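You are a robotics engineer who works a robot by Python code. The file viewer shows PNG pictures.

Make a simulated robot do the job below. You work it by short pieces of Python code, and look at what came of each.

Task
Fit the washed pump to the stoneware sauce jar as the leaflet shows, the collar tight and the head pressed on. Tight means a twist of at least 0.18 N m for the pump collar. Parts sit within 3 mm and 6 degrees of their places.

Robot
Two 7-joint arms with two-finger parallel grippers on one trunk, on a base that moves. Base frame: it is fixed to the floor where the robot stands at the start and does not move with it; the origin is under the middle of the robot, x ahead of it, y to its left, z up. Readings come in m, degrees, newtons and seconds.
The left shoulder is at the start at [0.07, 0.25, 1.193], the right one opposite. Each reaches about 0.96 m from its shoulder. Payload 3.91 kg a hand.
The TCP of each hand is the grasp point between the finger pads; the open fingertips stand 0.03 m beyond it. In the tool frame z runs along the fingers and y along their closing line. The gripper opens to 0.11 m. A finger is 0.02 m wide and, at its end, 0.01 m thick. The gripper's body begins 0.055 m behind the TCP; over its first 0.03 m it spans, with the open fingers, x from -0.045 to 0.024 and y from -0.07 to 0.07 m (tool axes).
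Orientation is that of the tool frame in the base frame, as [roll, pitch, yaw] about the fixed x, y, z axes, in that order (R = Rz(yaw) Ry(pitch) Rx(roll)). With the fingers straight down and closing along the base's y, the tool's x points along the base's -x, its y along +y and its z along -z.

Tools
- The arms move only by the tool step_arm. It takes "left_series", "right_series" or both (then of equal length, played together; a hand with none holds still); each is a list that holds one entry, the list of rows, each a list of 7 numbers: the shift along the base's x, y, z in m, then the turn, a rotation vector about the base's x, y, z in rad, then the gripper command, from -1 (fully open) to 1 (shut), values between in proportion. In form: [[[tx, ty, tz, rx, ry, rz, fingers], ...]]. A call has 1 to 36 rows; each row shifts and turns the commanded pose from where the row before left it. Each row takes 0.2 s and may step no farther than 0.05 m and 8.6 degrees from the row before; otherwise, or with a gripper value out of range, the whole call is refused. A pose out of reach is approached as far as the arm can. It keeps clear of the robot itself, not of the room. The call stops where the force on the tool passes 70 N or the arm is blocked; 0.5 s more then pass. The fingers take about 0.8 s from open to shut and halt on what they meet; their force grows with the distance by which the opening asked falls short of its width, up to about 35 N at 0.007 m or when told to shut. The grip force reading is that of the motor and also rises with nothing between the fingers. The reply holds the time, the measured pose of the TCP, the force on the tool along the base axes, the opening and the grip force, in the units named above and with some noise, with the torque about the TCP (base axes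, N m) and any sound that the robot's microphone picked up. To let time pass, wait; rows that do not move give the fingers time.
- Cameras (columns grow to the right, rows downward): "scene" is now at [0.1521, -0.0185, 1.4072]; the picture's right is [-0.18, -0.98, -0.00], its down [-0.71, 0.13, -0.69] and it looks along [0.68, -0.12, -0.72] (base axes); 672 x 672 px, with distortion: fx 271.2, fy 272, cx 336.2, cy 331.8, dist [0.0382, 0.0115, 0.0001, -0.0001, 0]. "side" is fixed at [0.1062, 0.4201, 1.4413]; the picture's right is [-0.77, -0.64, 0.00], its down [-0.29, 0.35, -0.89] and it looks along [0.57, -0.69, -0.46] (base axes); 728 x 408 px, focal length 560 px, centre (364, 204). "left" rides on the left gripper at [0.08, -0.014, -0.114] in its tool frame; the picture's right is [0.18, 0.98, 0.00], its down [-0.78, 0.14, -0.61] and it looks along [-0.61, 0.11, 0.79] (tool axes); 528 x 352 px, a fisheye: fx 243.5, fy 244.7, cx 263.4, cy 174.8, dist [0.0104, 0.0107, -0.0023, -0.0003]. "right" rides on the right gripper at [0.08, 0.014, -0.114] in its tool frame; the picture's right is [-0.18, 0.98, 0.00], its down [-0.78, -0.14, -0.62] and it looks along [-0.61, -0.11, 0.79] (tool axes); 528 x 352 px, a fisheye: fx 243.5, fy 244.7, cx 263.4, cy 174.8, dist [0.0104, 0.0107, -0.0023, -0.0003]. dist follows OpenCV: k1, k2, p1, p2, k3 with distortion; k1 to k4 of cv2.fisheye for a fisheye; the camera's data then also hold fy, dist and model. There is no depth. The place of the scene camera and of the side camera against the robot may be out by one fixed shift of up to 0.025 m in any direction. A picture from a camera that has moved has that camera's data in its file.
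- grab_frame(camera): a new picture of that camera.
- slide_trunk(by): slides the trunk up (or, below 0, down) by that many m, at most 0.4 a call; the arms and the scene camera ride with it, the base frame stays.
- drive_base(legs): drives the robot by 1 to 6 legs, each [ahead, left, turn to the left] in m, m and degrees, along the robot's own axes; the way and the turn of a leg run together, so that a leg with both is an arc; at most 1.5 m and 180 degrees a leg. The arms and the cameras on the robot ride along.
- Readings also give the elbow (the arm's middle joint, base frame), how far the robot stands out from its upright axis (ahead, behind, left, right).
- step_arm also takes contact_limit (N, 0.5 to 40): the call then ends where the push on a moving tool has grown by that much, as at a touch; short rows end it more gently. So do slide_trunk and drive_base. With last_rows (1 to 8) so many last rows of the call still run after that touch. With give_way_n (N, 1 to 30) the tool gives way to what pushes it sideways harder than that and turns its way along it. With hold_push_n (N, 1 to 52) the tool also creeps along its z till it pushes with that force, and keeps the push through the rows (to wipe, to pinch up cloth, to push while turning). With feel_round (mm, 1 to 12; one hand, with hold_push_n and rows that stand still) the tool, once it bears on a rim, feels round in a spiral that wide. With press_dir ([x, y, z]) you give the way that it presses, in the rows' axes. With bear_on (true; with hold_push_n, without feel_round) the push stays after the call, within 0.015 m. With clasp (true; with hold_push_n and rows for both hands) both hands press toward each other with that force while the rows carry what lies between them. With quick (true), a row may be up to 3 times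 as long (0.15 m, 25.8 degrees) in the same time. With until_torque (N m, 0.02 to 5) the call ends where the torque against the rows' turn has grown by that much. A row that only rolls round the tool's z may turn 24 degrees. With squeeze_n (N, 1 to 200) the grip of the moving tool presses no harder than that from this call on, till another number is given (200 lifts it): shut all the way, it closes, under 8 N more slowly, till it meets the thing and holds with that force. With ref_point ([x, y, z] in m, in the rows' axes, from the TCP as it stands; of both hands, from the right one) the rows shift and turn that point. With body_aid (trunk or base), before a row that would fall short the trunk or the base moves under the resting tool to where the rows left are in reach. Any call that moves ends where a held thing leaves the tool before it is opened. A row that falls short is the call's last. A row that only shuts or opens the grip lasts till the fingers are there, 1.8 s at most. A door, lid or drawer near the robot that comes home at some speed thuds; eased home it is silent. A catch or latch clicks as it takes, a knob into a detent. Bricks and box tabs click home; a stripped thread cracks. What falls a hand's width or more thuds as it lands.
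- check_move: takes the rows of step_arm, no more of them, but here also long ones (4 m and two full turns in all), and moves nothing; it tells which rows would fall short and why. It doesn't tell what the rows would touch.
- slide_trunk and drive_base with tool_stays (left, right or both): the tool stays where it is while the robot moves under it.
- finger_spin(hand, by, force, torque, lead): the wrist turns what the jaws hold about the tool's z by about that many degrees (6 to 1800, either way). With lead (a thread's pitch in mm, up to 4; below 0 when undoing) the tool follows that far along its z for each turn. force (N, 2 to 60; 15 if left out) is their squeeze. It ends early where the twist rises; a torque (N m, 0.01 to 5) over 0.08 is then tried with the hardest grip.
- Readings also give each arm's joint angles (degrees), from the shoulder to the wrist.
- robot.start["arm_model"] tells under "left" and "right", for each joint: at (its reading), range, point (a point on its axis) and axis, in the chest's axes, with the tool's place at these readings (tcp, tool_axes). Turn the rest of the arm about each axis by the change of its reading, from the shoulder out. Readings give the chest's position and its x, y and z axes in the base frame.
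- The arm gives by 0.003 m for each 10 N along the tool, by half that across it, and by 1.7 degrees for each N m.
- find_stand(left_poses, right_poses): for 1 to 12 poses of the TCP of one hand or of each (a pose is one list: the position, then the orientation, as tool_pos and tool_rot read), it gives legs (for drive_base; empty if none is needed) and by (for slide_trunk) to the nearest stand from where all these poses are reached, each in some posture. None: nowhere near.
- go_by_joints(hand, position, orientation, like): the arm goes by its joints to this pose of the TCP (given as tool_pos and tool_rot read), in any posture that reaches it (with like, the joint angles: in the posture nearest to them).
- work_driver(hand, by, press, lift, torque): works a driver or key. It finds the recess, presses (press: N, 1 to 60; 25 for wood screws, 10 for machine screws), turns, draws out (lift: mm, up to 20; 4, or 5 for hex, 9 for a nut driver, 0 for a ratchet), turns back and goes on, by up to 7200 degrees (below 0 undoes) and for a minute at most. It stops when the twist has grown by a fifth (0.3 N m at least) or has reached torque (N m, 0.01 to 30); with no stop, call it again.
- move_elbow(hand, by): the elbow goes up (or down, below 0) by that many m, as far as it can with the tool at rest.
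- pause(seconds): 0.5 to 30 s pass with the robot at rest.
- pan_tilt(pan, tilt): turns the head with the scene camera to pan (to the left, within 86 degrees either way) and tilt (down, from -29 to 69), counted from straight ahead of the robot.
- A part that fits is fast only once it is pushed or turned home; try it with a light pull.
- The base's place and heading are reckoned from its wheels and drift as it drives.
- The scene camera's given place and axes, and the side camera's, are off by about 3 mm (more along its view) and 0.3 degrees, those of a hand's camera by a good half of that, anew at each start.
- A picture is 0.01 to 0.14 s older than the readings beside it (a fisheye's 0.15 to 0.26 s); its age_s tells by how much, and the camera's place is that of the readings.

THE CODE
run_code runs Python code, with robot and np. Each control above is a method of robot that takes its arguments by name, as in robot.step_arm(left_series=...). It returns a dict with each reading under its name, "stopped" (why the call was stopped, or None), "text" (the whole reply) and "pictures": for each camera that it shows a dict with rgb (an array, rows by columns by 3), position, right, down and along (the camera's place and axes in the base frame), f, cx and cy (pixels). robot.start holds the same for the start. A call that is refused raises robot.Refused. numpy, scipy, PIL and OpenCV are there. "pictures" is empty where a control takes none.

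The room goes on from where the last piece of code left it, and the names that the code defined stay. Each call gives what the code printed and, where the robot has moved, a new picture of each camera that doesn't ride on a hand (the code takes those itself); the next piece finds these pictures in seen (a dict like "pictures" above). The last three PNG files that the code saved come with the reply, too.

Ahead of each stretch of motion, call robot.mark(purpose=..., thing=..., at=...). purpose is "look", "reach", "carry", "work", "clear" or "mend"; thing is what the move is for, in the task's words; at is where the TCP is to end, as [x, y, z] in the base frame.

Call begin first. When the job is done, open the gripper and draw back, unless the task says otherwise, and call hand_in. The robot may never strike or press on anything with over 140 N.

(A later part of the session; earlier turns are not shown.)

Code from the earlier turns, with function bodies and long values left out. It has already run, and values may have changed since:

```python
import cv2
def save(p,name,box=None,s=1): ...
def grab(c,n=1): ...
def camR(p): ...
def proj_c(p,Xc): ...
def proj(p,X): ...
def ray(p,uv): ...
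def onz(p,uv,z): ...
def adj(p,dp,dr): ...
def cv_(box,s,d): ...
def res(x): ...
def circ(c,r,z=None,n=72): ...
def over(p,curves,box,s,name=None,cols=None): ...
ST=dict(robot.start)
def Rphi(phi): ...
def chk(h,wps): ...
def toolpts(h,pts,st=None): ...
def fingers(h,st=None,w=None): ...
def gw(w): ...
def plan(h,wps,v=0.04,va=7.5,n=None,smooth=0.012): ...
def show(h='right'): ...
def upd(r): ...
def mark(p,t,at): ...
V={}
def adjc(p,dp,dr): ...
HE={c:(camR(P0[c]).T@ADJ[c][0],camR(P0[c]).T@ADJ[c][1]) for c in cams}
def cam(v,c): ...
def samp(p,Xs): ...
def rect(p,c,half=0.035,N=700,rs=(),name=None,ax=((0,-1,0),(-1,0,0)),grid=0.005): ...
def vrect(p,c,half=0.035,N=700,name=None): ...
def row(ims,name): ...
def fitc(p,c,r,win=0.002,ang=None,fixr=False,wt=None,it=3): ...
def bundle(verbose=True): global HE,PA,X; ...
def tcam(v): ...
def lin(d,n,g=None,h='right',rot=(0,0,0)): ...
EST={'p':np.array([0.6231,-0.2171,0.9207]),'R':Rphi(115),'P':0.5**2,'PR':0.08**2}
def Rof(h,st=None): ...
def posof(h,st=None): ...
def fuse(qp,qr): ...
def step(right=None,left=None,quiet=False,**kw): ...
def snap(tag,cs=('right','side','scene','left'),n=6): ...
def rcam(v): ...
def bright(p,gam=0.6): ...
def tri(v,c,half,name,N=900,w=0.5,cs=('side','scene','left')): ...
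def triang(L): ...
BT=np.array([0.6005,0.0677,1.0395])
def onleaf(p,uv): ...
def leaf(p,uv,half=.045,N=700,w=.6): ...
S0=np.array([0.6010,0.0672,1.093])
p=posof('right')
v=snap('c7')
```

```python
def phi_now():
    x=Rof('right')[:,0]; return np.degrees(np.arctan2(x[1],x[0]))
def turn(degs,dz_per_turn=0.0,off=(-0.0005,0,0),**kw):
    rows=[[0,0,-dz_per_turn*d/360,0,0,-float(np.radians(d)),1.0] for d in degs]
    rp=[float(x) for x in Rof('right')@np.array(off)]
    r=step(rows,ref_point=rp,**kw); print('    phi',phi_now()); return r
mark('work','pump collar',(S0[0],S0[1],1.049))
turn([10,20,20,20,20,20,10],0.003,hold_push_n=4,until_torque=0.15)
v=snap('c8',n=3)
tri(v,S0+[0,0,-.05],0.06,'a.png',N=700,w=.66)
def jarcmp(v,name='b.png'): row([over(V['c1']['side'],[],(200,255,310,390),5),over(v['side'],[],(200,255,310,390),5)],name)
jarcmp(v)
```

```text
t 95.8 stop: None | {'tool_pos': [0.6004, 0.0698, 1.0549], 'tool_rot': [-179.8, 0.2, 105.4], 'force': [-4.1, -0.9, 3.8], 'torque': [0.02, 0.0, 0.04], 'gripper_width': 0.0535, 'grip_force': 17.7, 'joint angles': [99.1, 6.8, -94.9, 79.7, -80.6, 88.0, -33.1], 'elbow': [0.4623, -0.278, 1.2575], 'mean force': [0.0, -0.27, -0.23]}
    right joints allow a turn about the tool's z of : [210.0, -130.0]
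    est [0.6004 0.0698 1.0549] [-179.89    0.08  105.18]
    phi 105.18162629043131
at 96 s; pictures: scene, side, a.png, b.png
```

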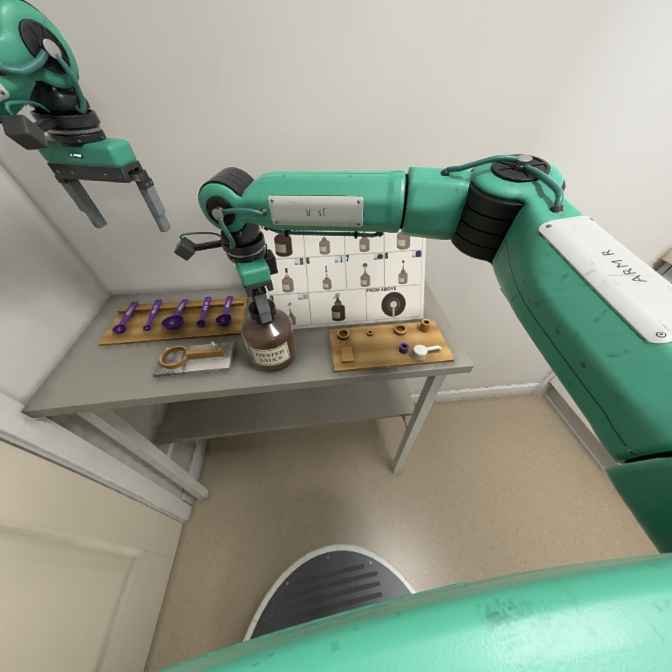

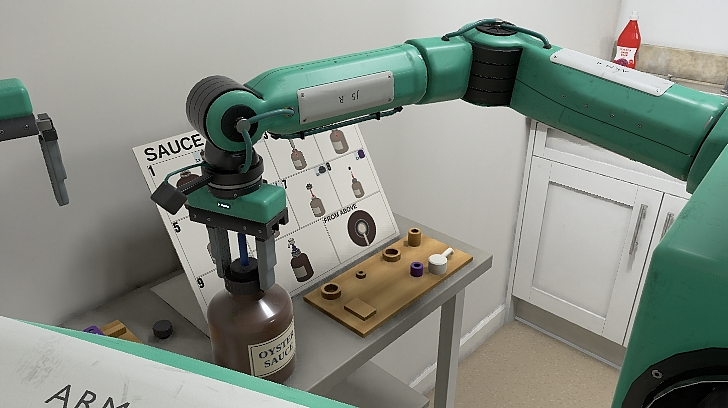

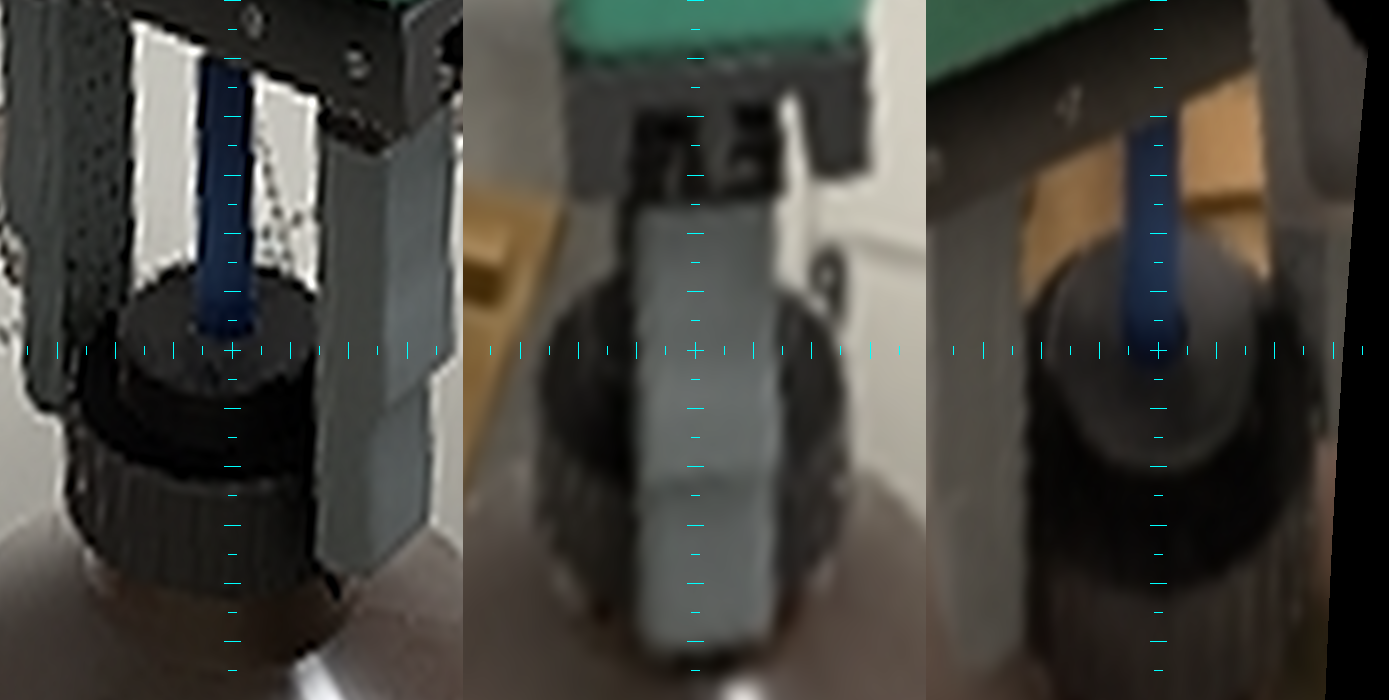

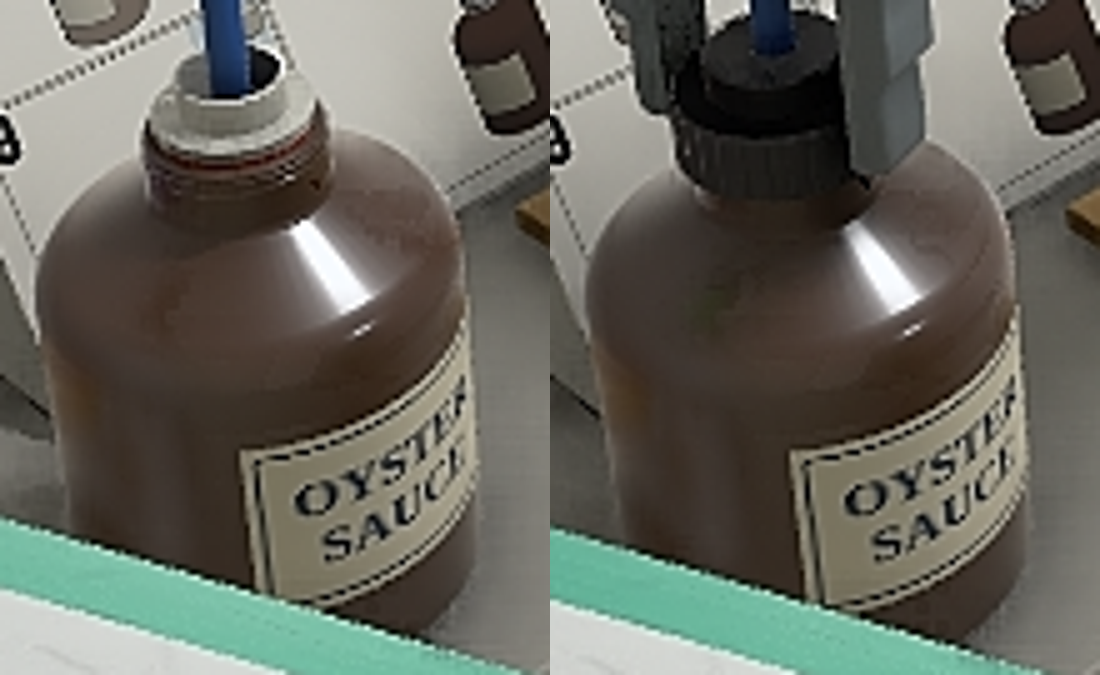

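```python
def turn(degs,dz_per_turn=0.0,off=(-0.0005,0,0),shift=(0,0),**kw):
    rows=[[0,0,-dz_per_turn*d/360,0,0,-float(np.radians(d)),1.0] for d in degs]
    rows[0][0]+=shift[0]; rows[0][1]+=shift[1]
    rp=[float(x) for x in Rof('right')@np.array(off)]
    r=step(rows,ref_point=rp,**kw); print('    phi',phi_now()); return r
turn([10]+[20]*9+[8],0.003,shift=(-0.0006,-0.0001),hold_push_n=4,until_torque=0.15)
v=snap('c9',n=3)
tri(v,S0+[0,0,-.05],0.06,'a.png',N=700,w=.66)
jarcmp(v)
```

```text
t 98.4 stop: None | {'tool_pos': [0.6014, 0.0666, 1.0518], 'tool_rot': [-179.9, 0.0, -92.9], 'force': [-0.6, -1.5, 3.8], 'torque': [-0.01, 0.03, 0.04], 'gripper_width': 0.0535, 'grip_force': 17.9, 'joint angles': [106.5, 5.9, -105.4, 80.3, -71.5, 79.6, 163.4], 'elbow': [0.4543, -0.2718, 1.3029], 'mean force': [0.0, -0.27, -0.23]}
    right joints allow a turn about the tool's z of : [10.0, -330.0]
    est [0.6014 0.0666 1.0518] [-179.89    0.04  -92.86]
    phi -92.85701174115879
at 98 s; pictures: scene, side, a.png, b.png
```

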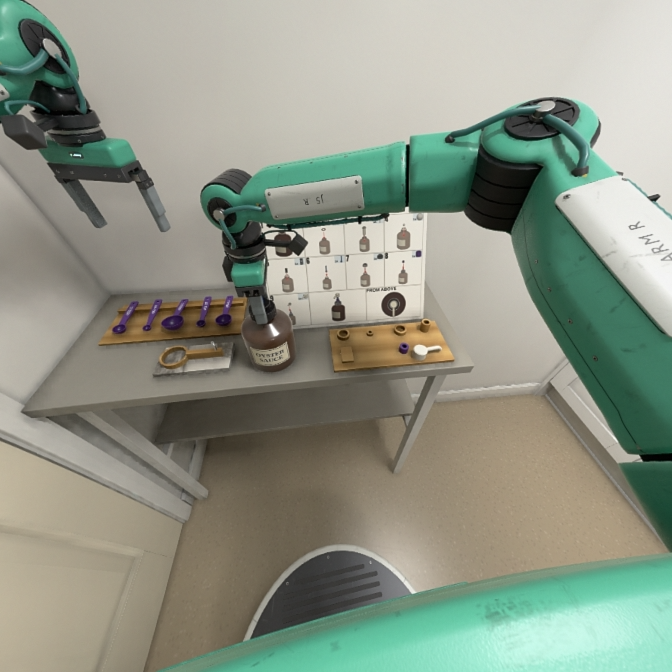

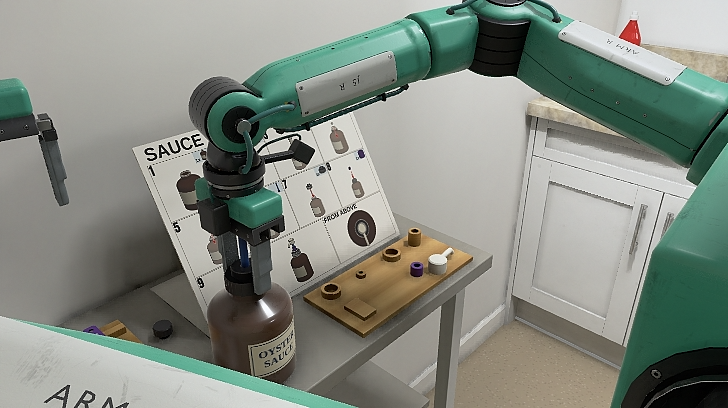

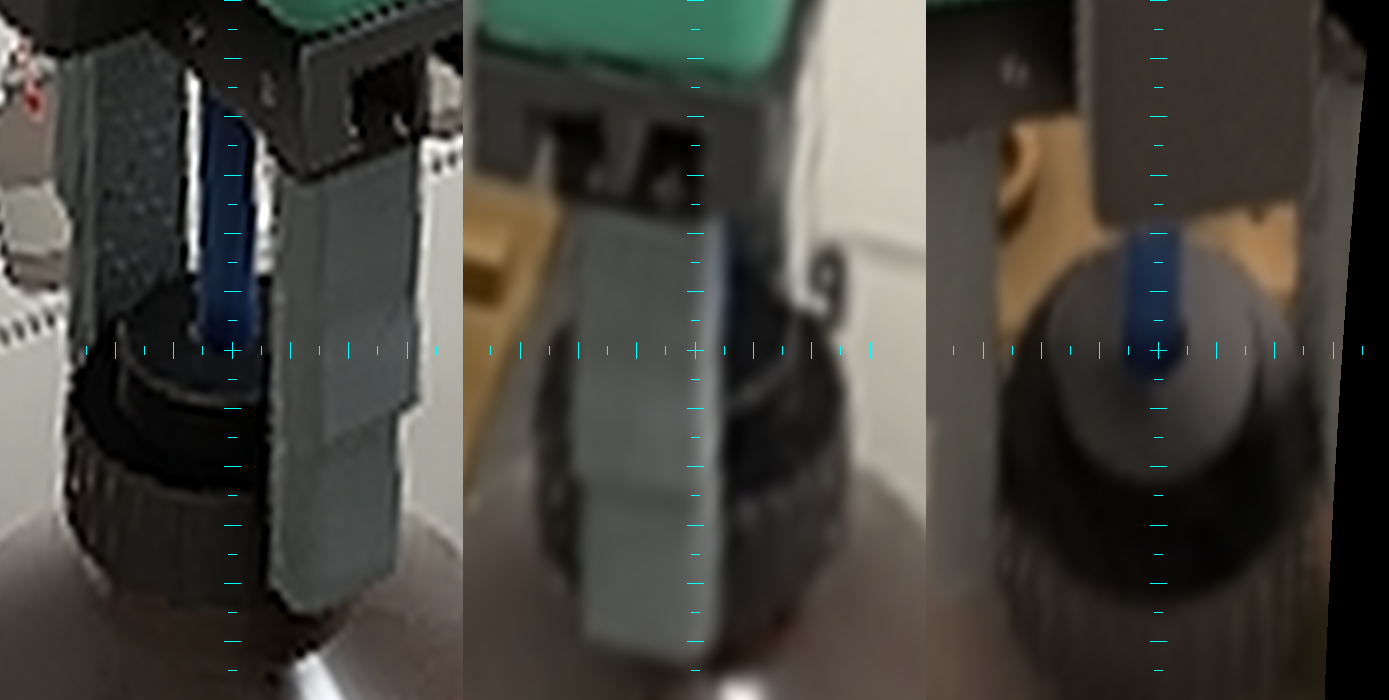

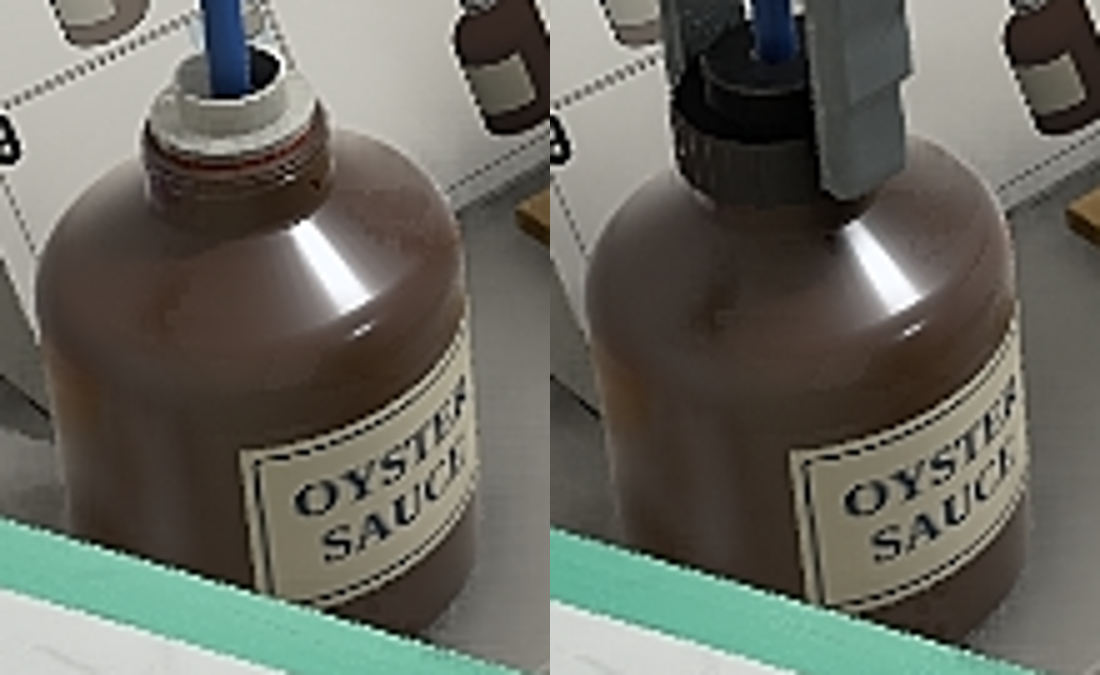

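```python
go=gw(0.064)
rows=lin([0,0,0],1,g=go)+[[0,0,0,0,0,float(np.radians(d)),go] for d in [12]+[23.5]*12+[10]]
step(rows,ref_point=[float(x) for x in Rof('right')@np.array([-0.0005,0,0])]); print(phi_now())
v=snap('c10',('right',),3)
over(bright(tcam(v)),[circ((-.0007,-.0002,.0065),.0175)],(150,20,380,220),4,'b.png')
step(lin([0,0,0],1,g=1),squeeze_n=18)
```

```text
t 102.5 stop: None | {'tool_pos': [0.6006, 0.0672, 1.0502], 'tool_rot': [179.9, 0.0, -148.8], 'force': [-0.2, 0.0, 0.1], 'torque': [0.02, 0.01, -0.01], 'gripper_width': 0.0647, 'grip_force': 0.1, 'joint angles': [95.2, 7.4, -89.9, 80.3, -85.2, 91.4, -138.2], 'elbow': [0.4705, -0.2814, 1.2322], 'mean force': [0.0, -0.27, -0.23]}
    right joints allow a turn about the tool's z of : [310.0, -30.0]
    est [0.601  0.0669 1.051 ] [-179.96    0.03 -148.84]
-148.83768997512072
t 103.6 stop: None | {'tool_pos': [0.6003, 0.0672, 1.0503], 'tool_rot': [-180.0, -0.1, -148.8], 'force': [-0.5, -1.1, -0.3], 'torque': [0.15, 0.16, 0.02], 'gripper_width': 0.0546, 'grip_force': 16.6, 'joint angles': [95.3, 7.3, -90.0, 80.3, -85.2, 91.5, -138.2], 'elbow': [0.4676, -0.2825, 1.2316], 'mean force': [-1.05, -0.06, 0.04]}
    left_mean force : [0.05, -0.15, 0.0]
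    right_mean force : [-1.05, -0.06, 0.04]
    right joints allow a turn about the tool's z of : [310.0, -30.0]
    est [0.6008 0.067  1.0508] [-179.97   -0.01 -148.83]
at 104 s; pictures: scene, side, b.png
```

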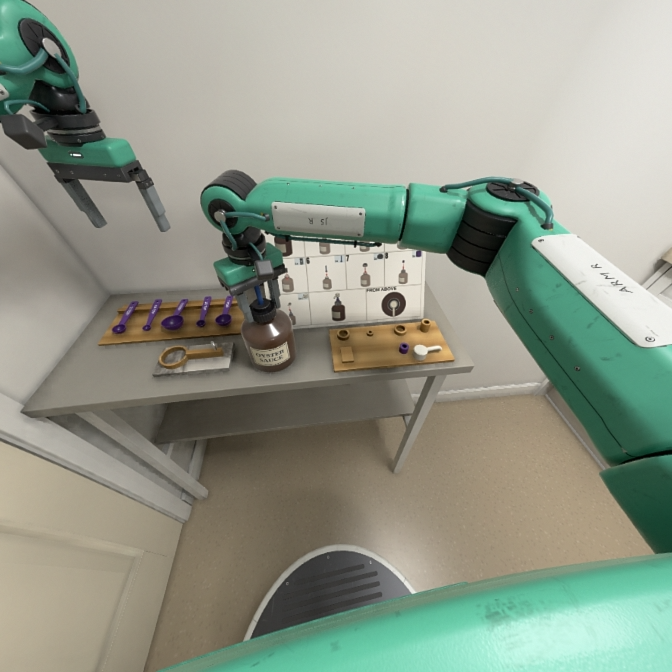

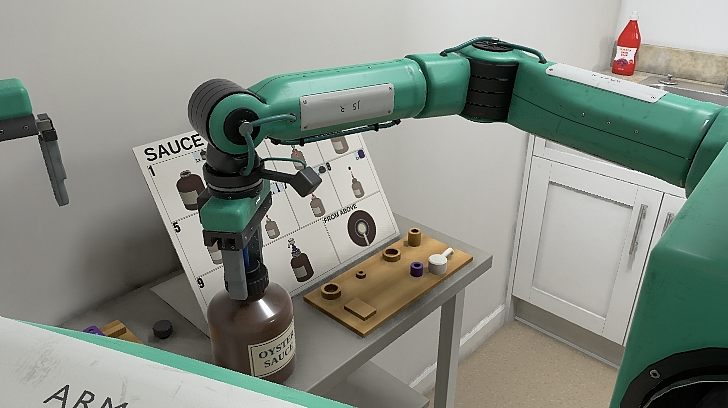

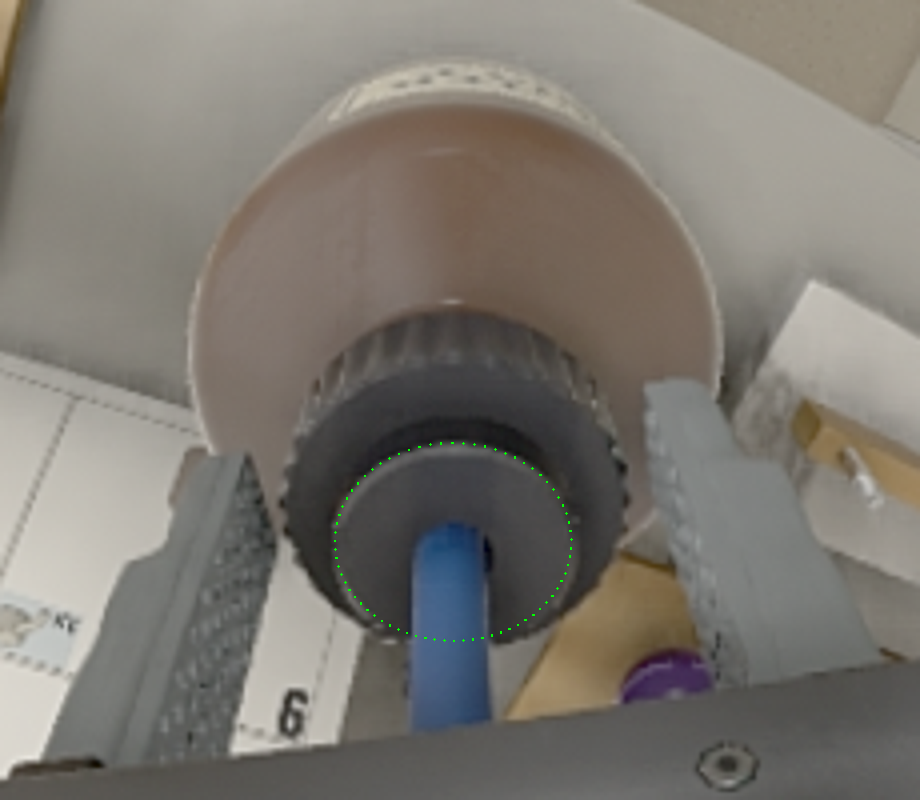

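```python
turn([6]+[11]*26+[6],0.003,hold_push_n=7,until_torque=0.13)
v=snap('c11',n=3)
tri(v,S0+[0,0,-.05],0.06,'a.png',N=700,w=.66)
jarcmp(v)
```

```text
t 109.7 stop: None | {'tool_pos': [0.6008, 0.0673, 1.0476], 'tool_rot': [179.9, -0.1, -86.7], 'force': [-0.7, -1.5, 5.6], 'torque': [0.01, 0.06, 0.04], 'gripper_width': 0.0546, 'grip_force': 16.7, 'joint angles': [101.4, 6.8, -99.0, 80.1, -77.7, 84.5, 158.4], 'elbow': [0.4612, -0.2743, 1.2738], 'mean force': [-1.05, -0.06, 0.04]}
    right joints allow a turn about the tool's z of : [10.0, -330.0]
    est [0.6008 0.0673 1.0476] [179.97  -0.05 -86.77]
    phi -86.77408335665874
at 110 s; pictures: scene, side, a.png, b.png
```

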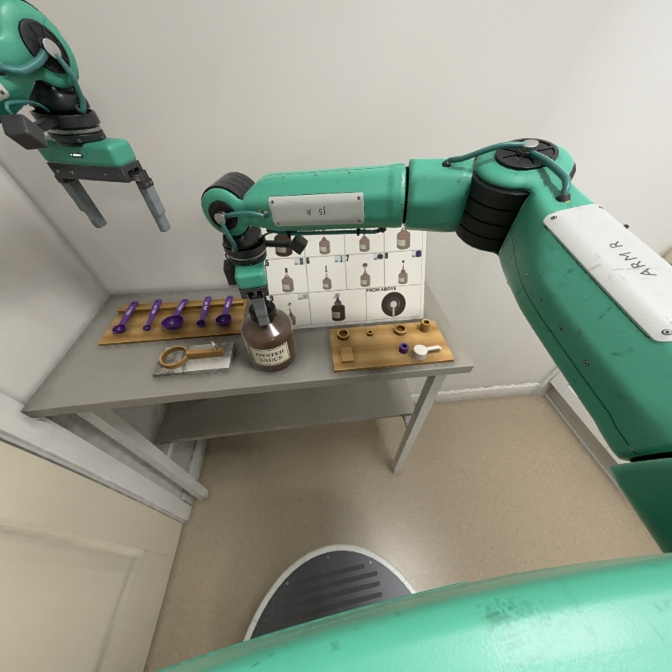

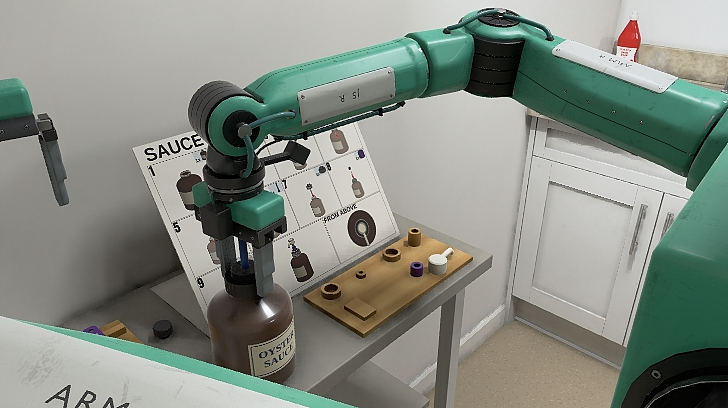

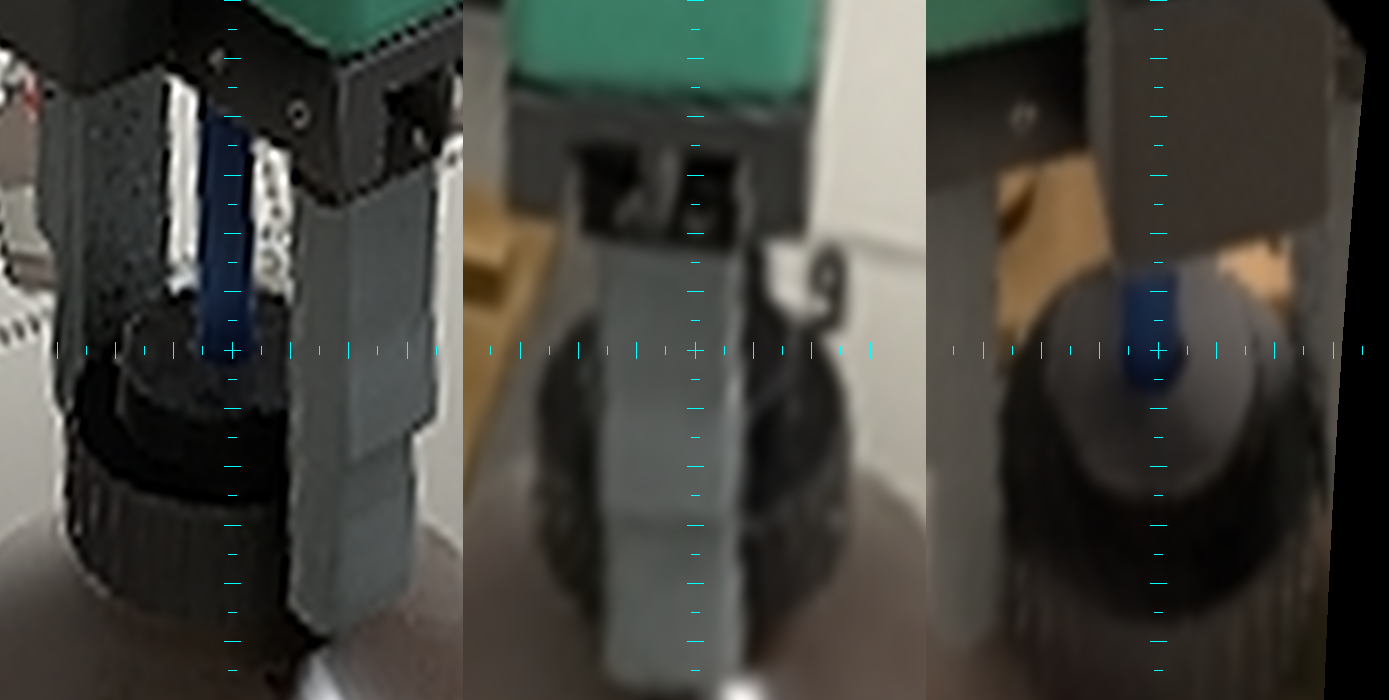

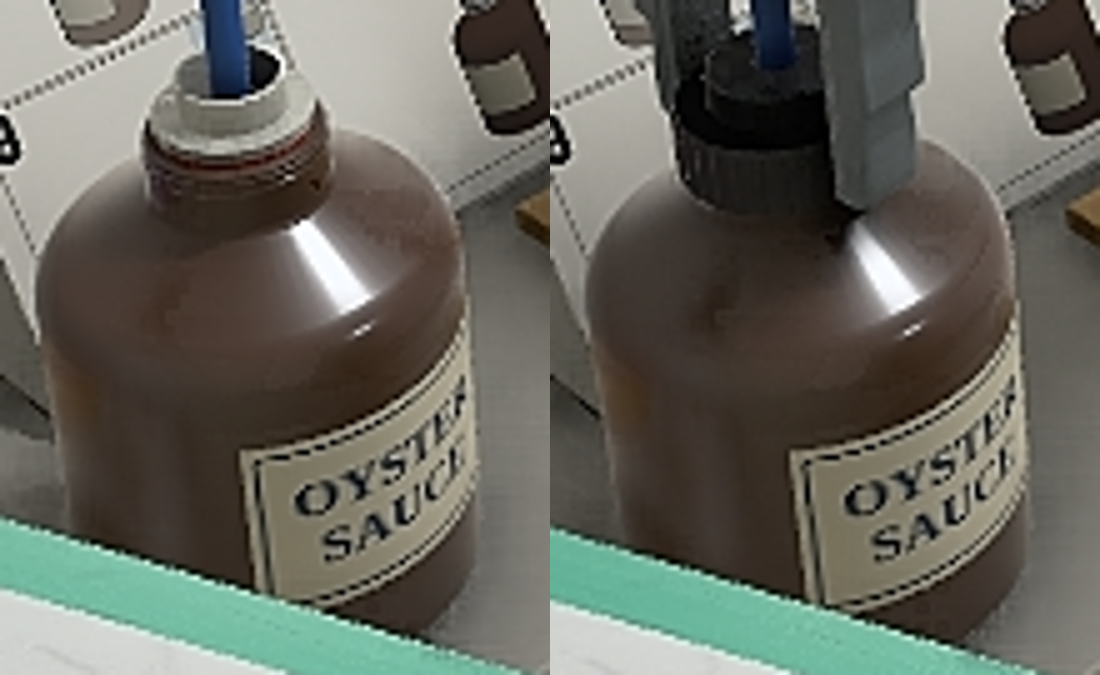

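```python
rows=lin([0,0,0.0017],1,g=go)+[[0,0,0,0,0,float(np.radians(d)),go] for d in [0,12]+[23.5]*12+[10]]
rows[3][2]=0.0018
step(rows,ref_point=[float(x) for x in Rof('right')@np.array([-0.0005,0,0])]); print(phi_now())
v=snap('c12',('right',),3)
over(bright(tcam(v)),[circ((-.0007,-.0002,.0065),.0175)],(150,20,380,220),4,'c.png')
step(lin([0,0,0],1,g=1),squeeze_n=18)
turn([5]+[9]*30+[5],0.003,hold_push_n=8,until_torque=0.12)
v=snap('c13',n=3)
tri(v,S0+[0,0,-.05],0.06,'a.png',N=700,w=.66)
jarcmp(v)
```

```text
t 113.4 stop: None | {'tool_pos': [0.6008, 0.0676, 1.048], 'tool_rot': [179.8, -0.1, -142.5], 'force': [0.0, 0.7, -0.3], 'torque': [-0.01, 0.02, 0.0], 'gripper_width': 0.0641, 'grip_force': 0.1, 'joint angles': [93.6, 7.3, -88.0, 80.2, -87.0, 92.9, -144.4], 'elbow': [0.4679, -0.2825, 1.2198], 'mean force': [-1.05, -0.06, 0.04]}
    right joints allow a turn about the tool's z of : [320.0, -20.0]
    est [0.6008 0.0675 1.0495] [ 179.92   -0.06 -142.69]
-142.68795213788164
t 114.5 stop: None | {'tool_pos': [0.6004, 0.0677, 1.0479], 'tool_rot': [-180.0, -0.1, -143.1], 'force': [-0.9, 0.1, 0.7], 'torque': [0.07, 0.11, 0.0], 'gripper_width': 0.0535, 'grip_force': 16.4, 'joint angles': [93.6, 7.3, -88.1, 80.3, -87.1, 92.9, -143.8], 'elbow': [0.4701, -0.2811, 1.2232], 'mean force': [-0.04, 0.03, -0.06]}
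    left_mean force : [-0.01, -0.02, -0.19]
    right_mean force : [-0.04, 0.03, -0.06]
    right joints allow a turn about the tool's z of : [320.0, -20.0]
    est [0.6007 0.0675 1.049 ] [ 179.94   -0.07 -142.8 ]
t 117.9 stop: stopped in row 15 (right hand): the torque grew by the amount asked; the commanded pose is now the measured one | {'tool_pos': [0.6017, 0.0686, 1.047], 'tool_rot': [180.0, 0.2, 104.6], 'force': [-1.5, -0.8, 0.4], 'torque': [0.01, -0.05, -0.16], 'gripper_width': 0.0535, 'grip_force': 15.5, 'joint angles': [94.5, 7.1, -89.5, 80.1, -86.1, 91.9, -31.6], 'elbow': [0.4711, -0.2825, 1.2248], 'mean force': [-0.04, 0.03, -0.06]}
    right joints allow a turn about the tool's z of : [200.0, -140.0]
    stopped in row 15 (right hand) : the torque grew by the amount asked; the commanded pose is now the measured one
    est [0.6017 0.0686 1.047 ] [180.    0.2 104.6]
    phi 104.59999999999998
at 118 s; pictures: scene, side, c.png, a.png, b.png
```

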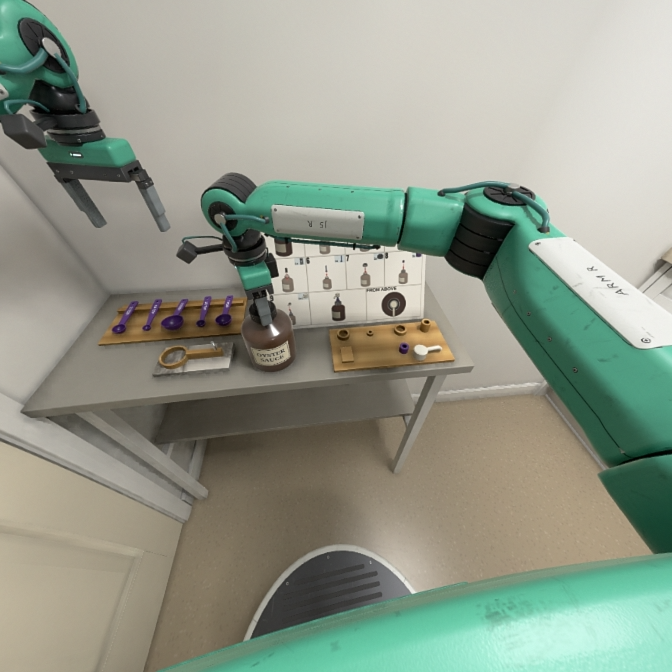

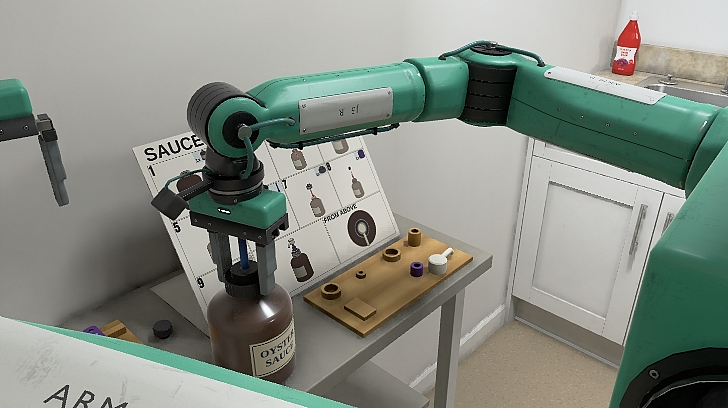

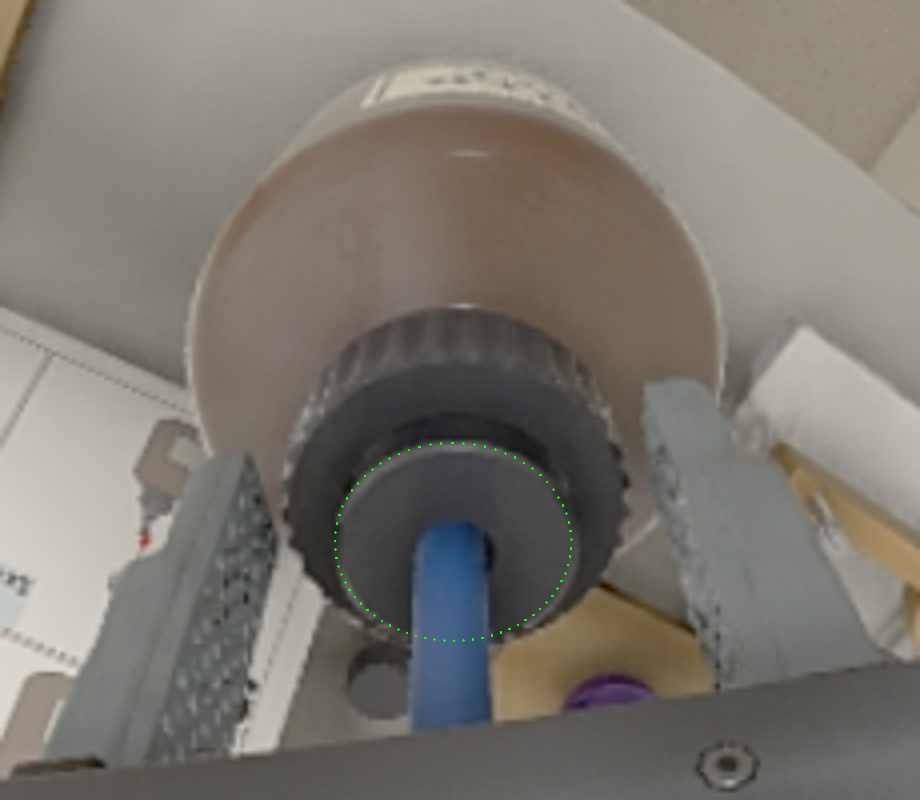

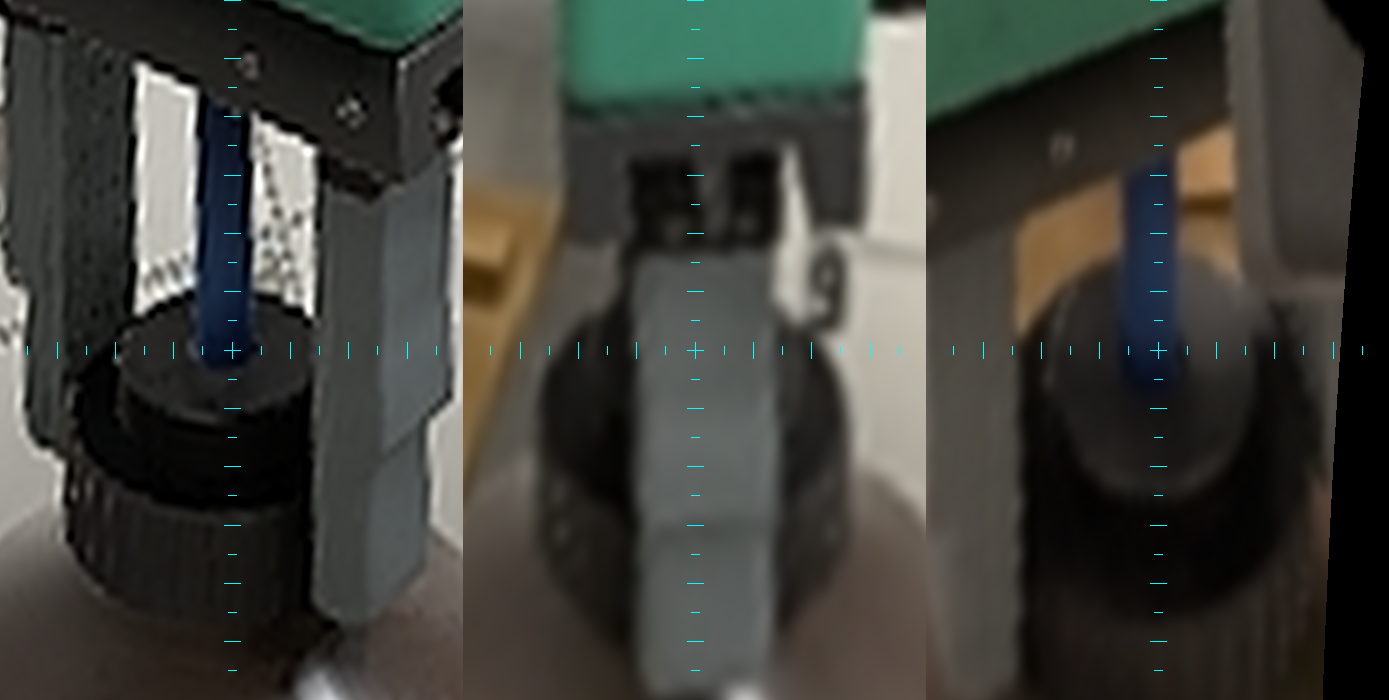

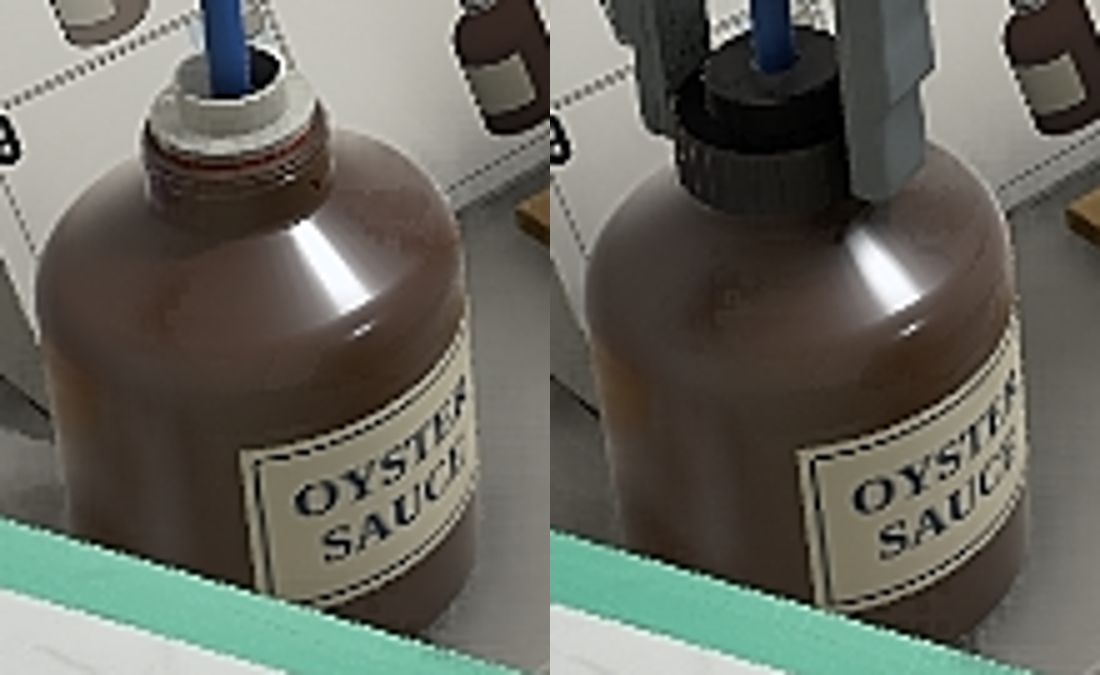

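```python
def jarang(p,c=(0.6012,0.0685),r=0.054):
    a=np.radians(np.arange(120,215,0.25)); z=np.linspace(0.96,0.915,60)
    A,Z=np.meshgrid(a,z); return samp(p,np.stack([c[0]+r*np.cos(A),c[1]+r*np.sin(A),Z],-1)).mean(2)
REF=jarang(cam(V['c1'],'side'))
def jarturn():
    I=jarang(adjc(grab('side',3),*HE['side'])); t=REF[:,90:290].astype(np.float32)
    m=cv2.matchTemplate(I.astype(np.float32),t,cv2.TM_CCOEFF_NORMED)[0]; return (m.argmax()-90)*.25,round(float(m.max()),2)
print('jar',jarturn())
turn([0,0.3,0.5,1,1,0.7],0,hold_push_n=16,squeeze_n=30); print('jar',jarturn())
```

```text
jar (np.float64(2.0), 0.88)
t 119.4 stop: None | {'tool_pos': [0.6017, 0.0686, 1.0469], 'tool_rot': [-180.0, 0.2, 102.1], 'force': [0.0, -1.7, 15.4], 'torque': [-0.05, 0.11, 0.41], 'gripper_width': 0.0533, 'grip_force': 27.7, 'joint angles': [94.4, 7.1, -89.5, 79.8, -86.2, 91.8, -29.2], 'elbow': [0.4652, -0.2766, 1.2255], 'mean force': [-0.04, 0.03, -0.06]}
    right joints allow a turn about the tool's z of : [200.0, -140.0]
    est [0.6017 0.0686 1.0469] [180.    0.2 102.1]
    phi 102.10000000000001
jar (np.float64(2.0), 0.88)
at 119 s; pictures: scene, side
```

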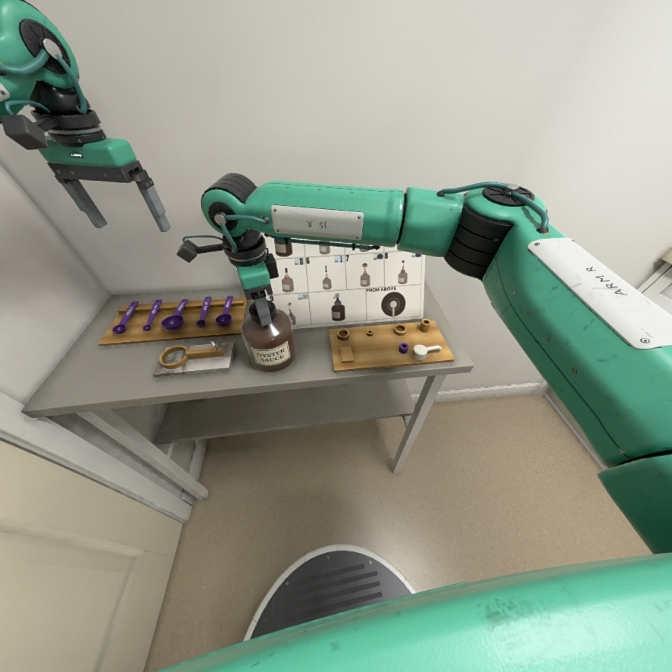

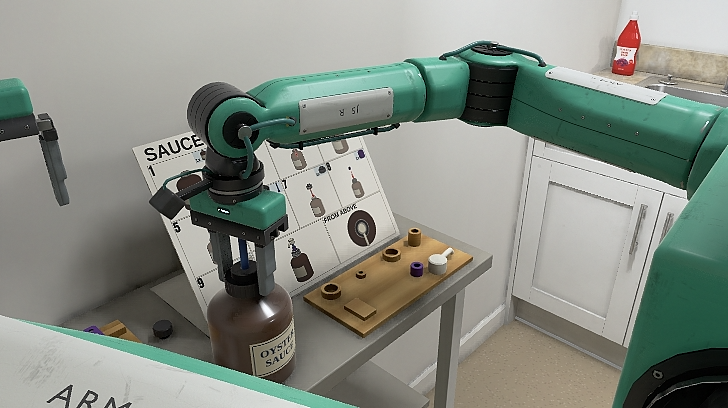

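```python
mark('clear','pump collar',posof('right')+[0,0,.09])
step(lin([0,0,0.004],1,g=1,rot=(0,0,np.radians(0.4)))+lin([0,0,0],1,g=gw(0.066)))
EST['p']=posof('right',ST); EST['P']=.49
sc=np.array([0.5499,-0.2460,0.9078]); p=posof('right')
mark('reach','spacer',(sc[0],sc[1],0.9265))
rows=plan('right',[((p[0],p[1],1.145),100),((0.588,-0.03,1.14),92,gw(0.05)),((sc[0],sc[1]+0.008,1.02),75,gw(0.036)),((sc[0],sc[1],0.953),75)])
step(rows)
v=snap('d1'); cr=rcam(v)
print(fitc(cr,sc,.0058,win=.002,wt=(1,1,1)),fitc(cr,sc,.0107,win=.002,wt=(0,0,-1)))
hd=np.array([0.529,-0.2765,0.913]); print(fitc(cr,hd,.016,win=.002,wt=(-1,-1,-1)))
row([rect(cr,sc,rs=(.0058,.0107)),rect(cr,hd,half=.07,rs=(.016,))],'a.png')
tri(v,BT+[0,0,.015],0.06,'b.png',N=800,w=.6)
print(jarturn())
```

```text
t 120.4 stop: None | {'tool_pos': [0.6027, 0.0681, 1.0442], 'tool_rot': [180.0, 0.2, 101.5], 'force': [0.3, -0.3, 0.0], 'torque': [-0.01, -0.01, -0.03], 'gripper_width': 0.0661, 'grip_force': 0.0, 'joint angles': [94.3, 7.2, -89.7, 80.1, -86.3, 91.7, -28.4], 'elbow': [0.4675, -0.2819, 1.224], 'mean force': [-0.04, 0.03, -0.06]}
    right joints allow a turn about the tool's z of : [200.0, -140.0]
    est [0.6027 0.0681 1.0442] [180.    0.2 101.5]
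t 124.5 stop: None | {'tool_pos': [0.5491, -0.2441, 0.9524], 'tool_rot': [180.0, -0.3, 75.3], 'force': [0.2, 0.0, 0.0], 'torque': [0.0, -0.02, 0.02], 'gripper_width': 0.0373, 'grip_force': 0.0, 'joint angles': [85.6, 51.4, -92.2, 109.9, -94.6, 85.3, -16.5], 'elbow': [0.3351, -0.5491, 1.172], 'mean force': [-0.04, 0.03, -0.06]}
    right joints allow a turn about the tool's z of : [190.0, -150.0]
    est [ 0.5494 -0.2448  0.9526] [-180.     -0.15   75.15]
(array([ 0.5522, -0.246 ,  0.9078]), 0.0059, 0.112, 90) (array([ 0.5528, -0.2459,  0.9078]), 0.01097, 0.247, 90)
(array([ 0.5311, -0.2769,  0.913 ]), 0.01598, 0.15, 82)
(np.float64(2.0), 0.88)
at 125 s; pictures: scene, side, a.png, b.png
```

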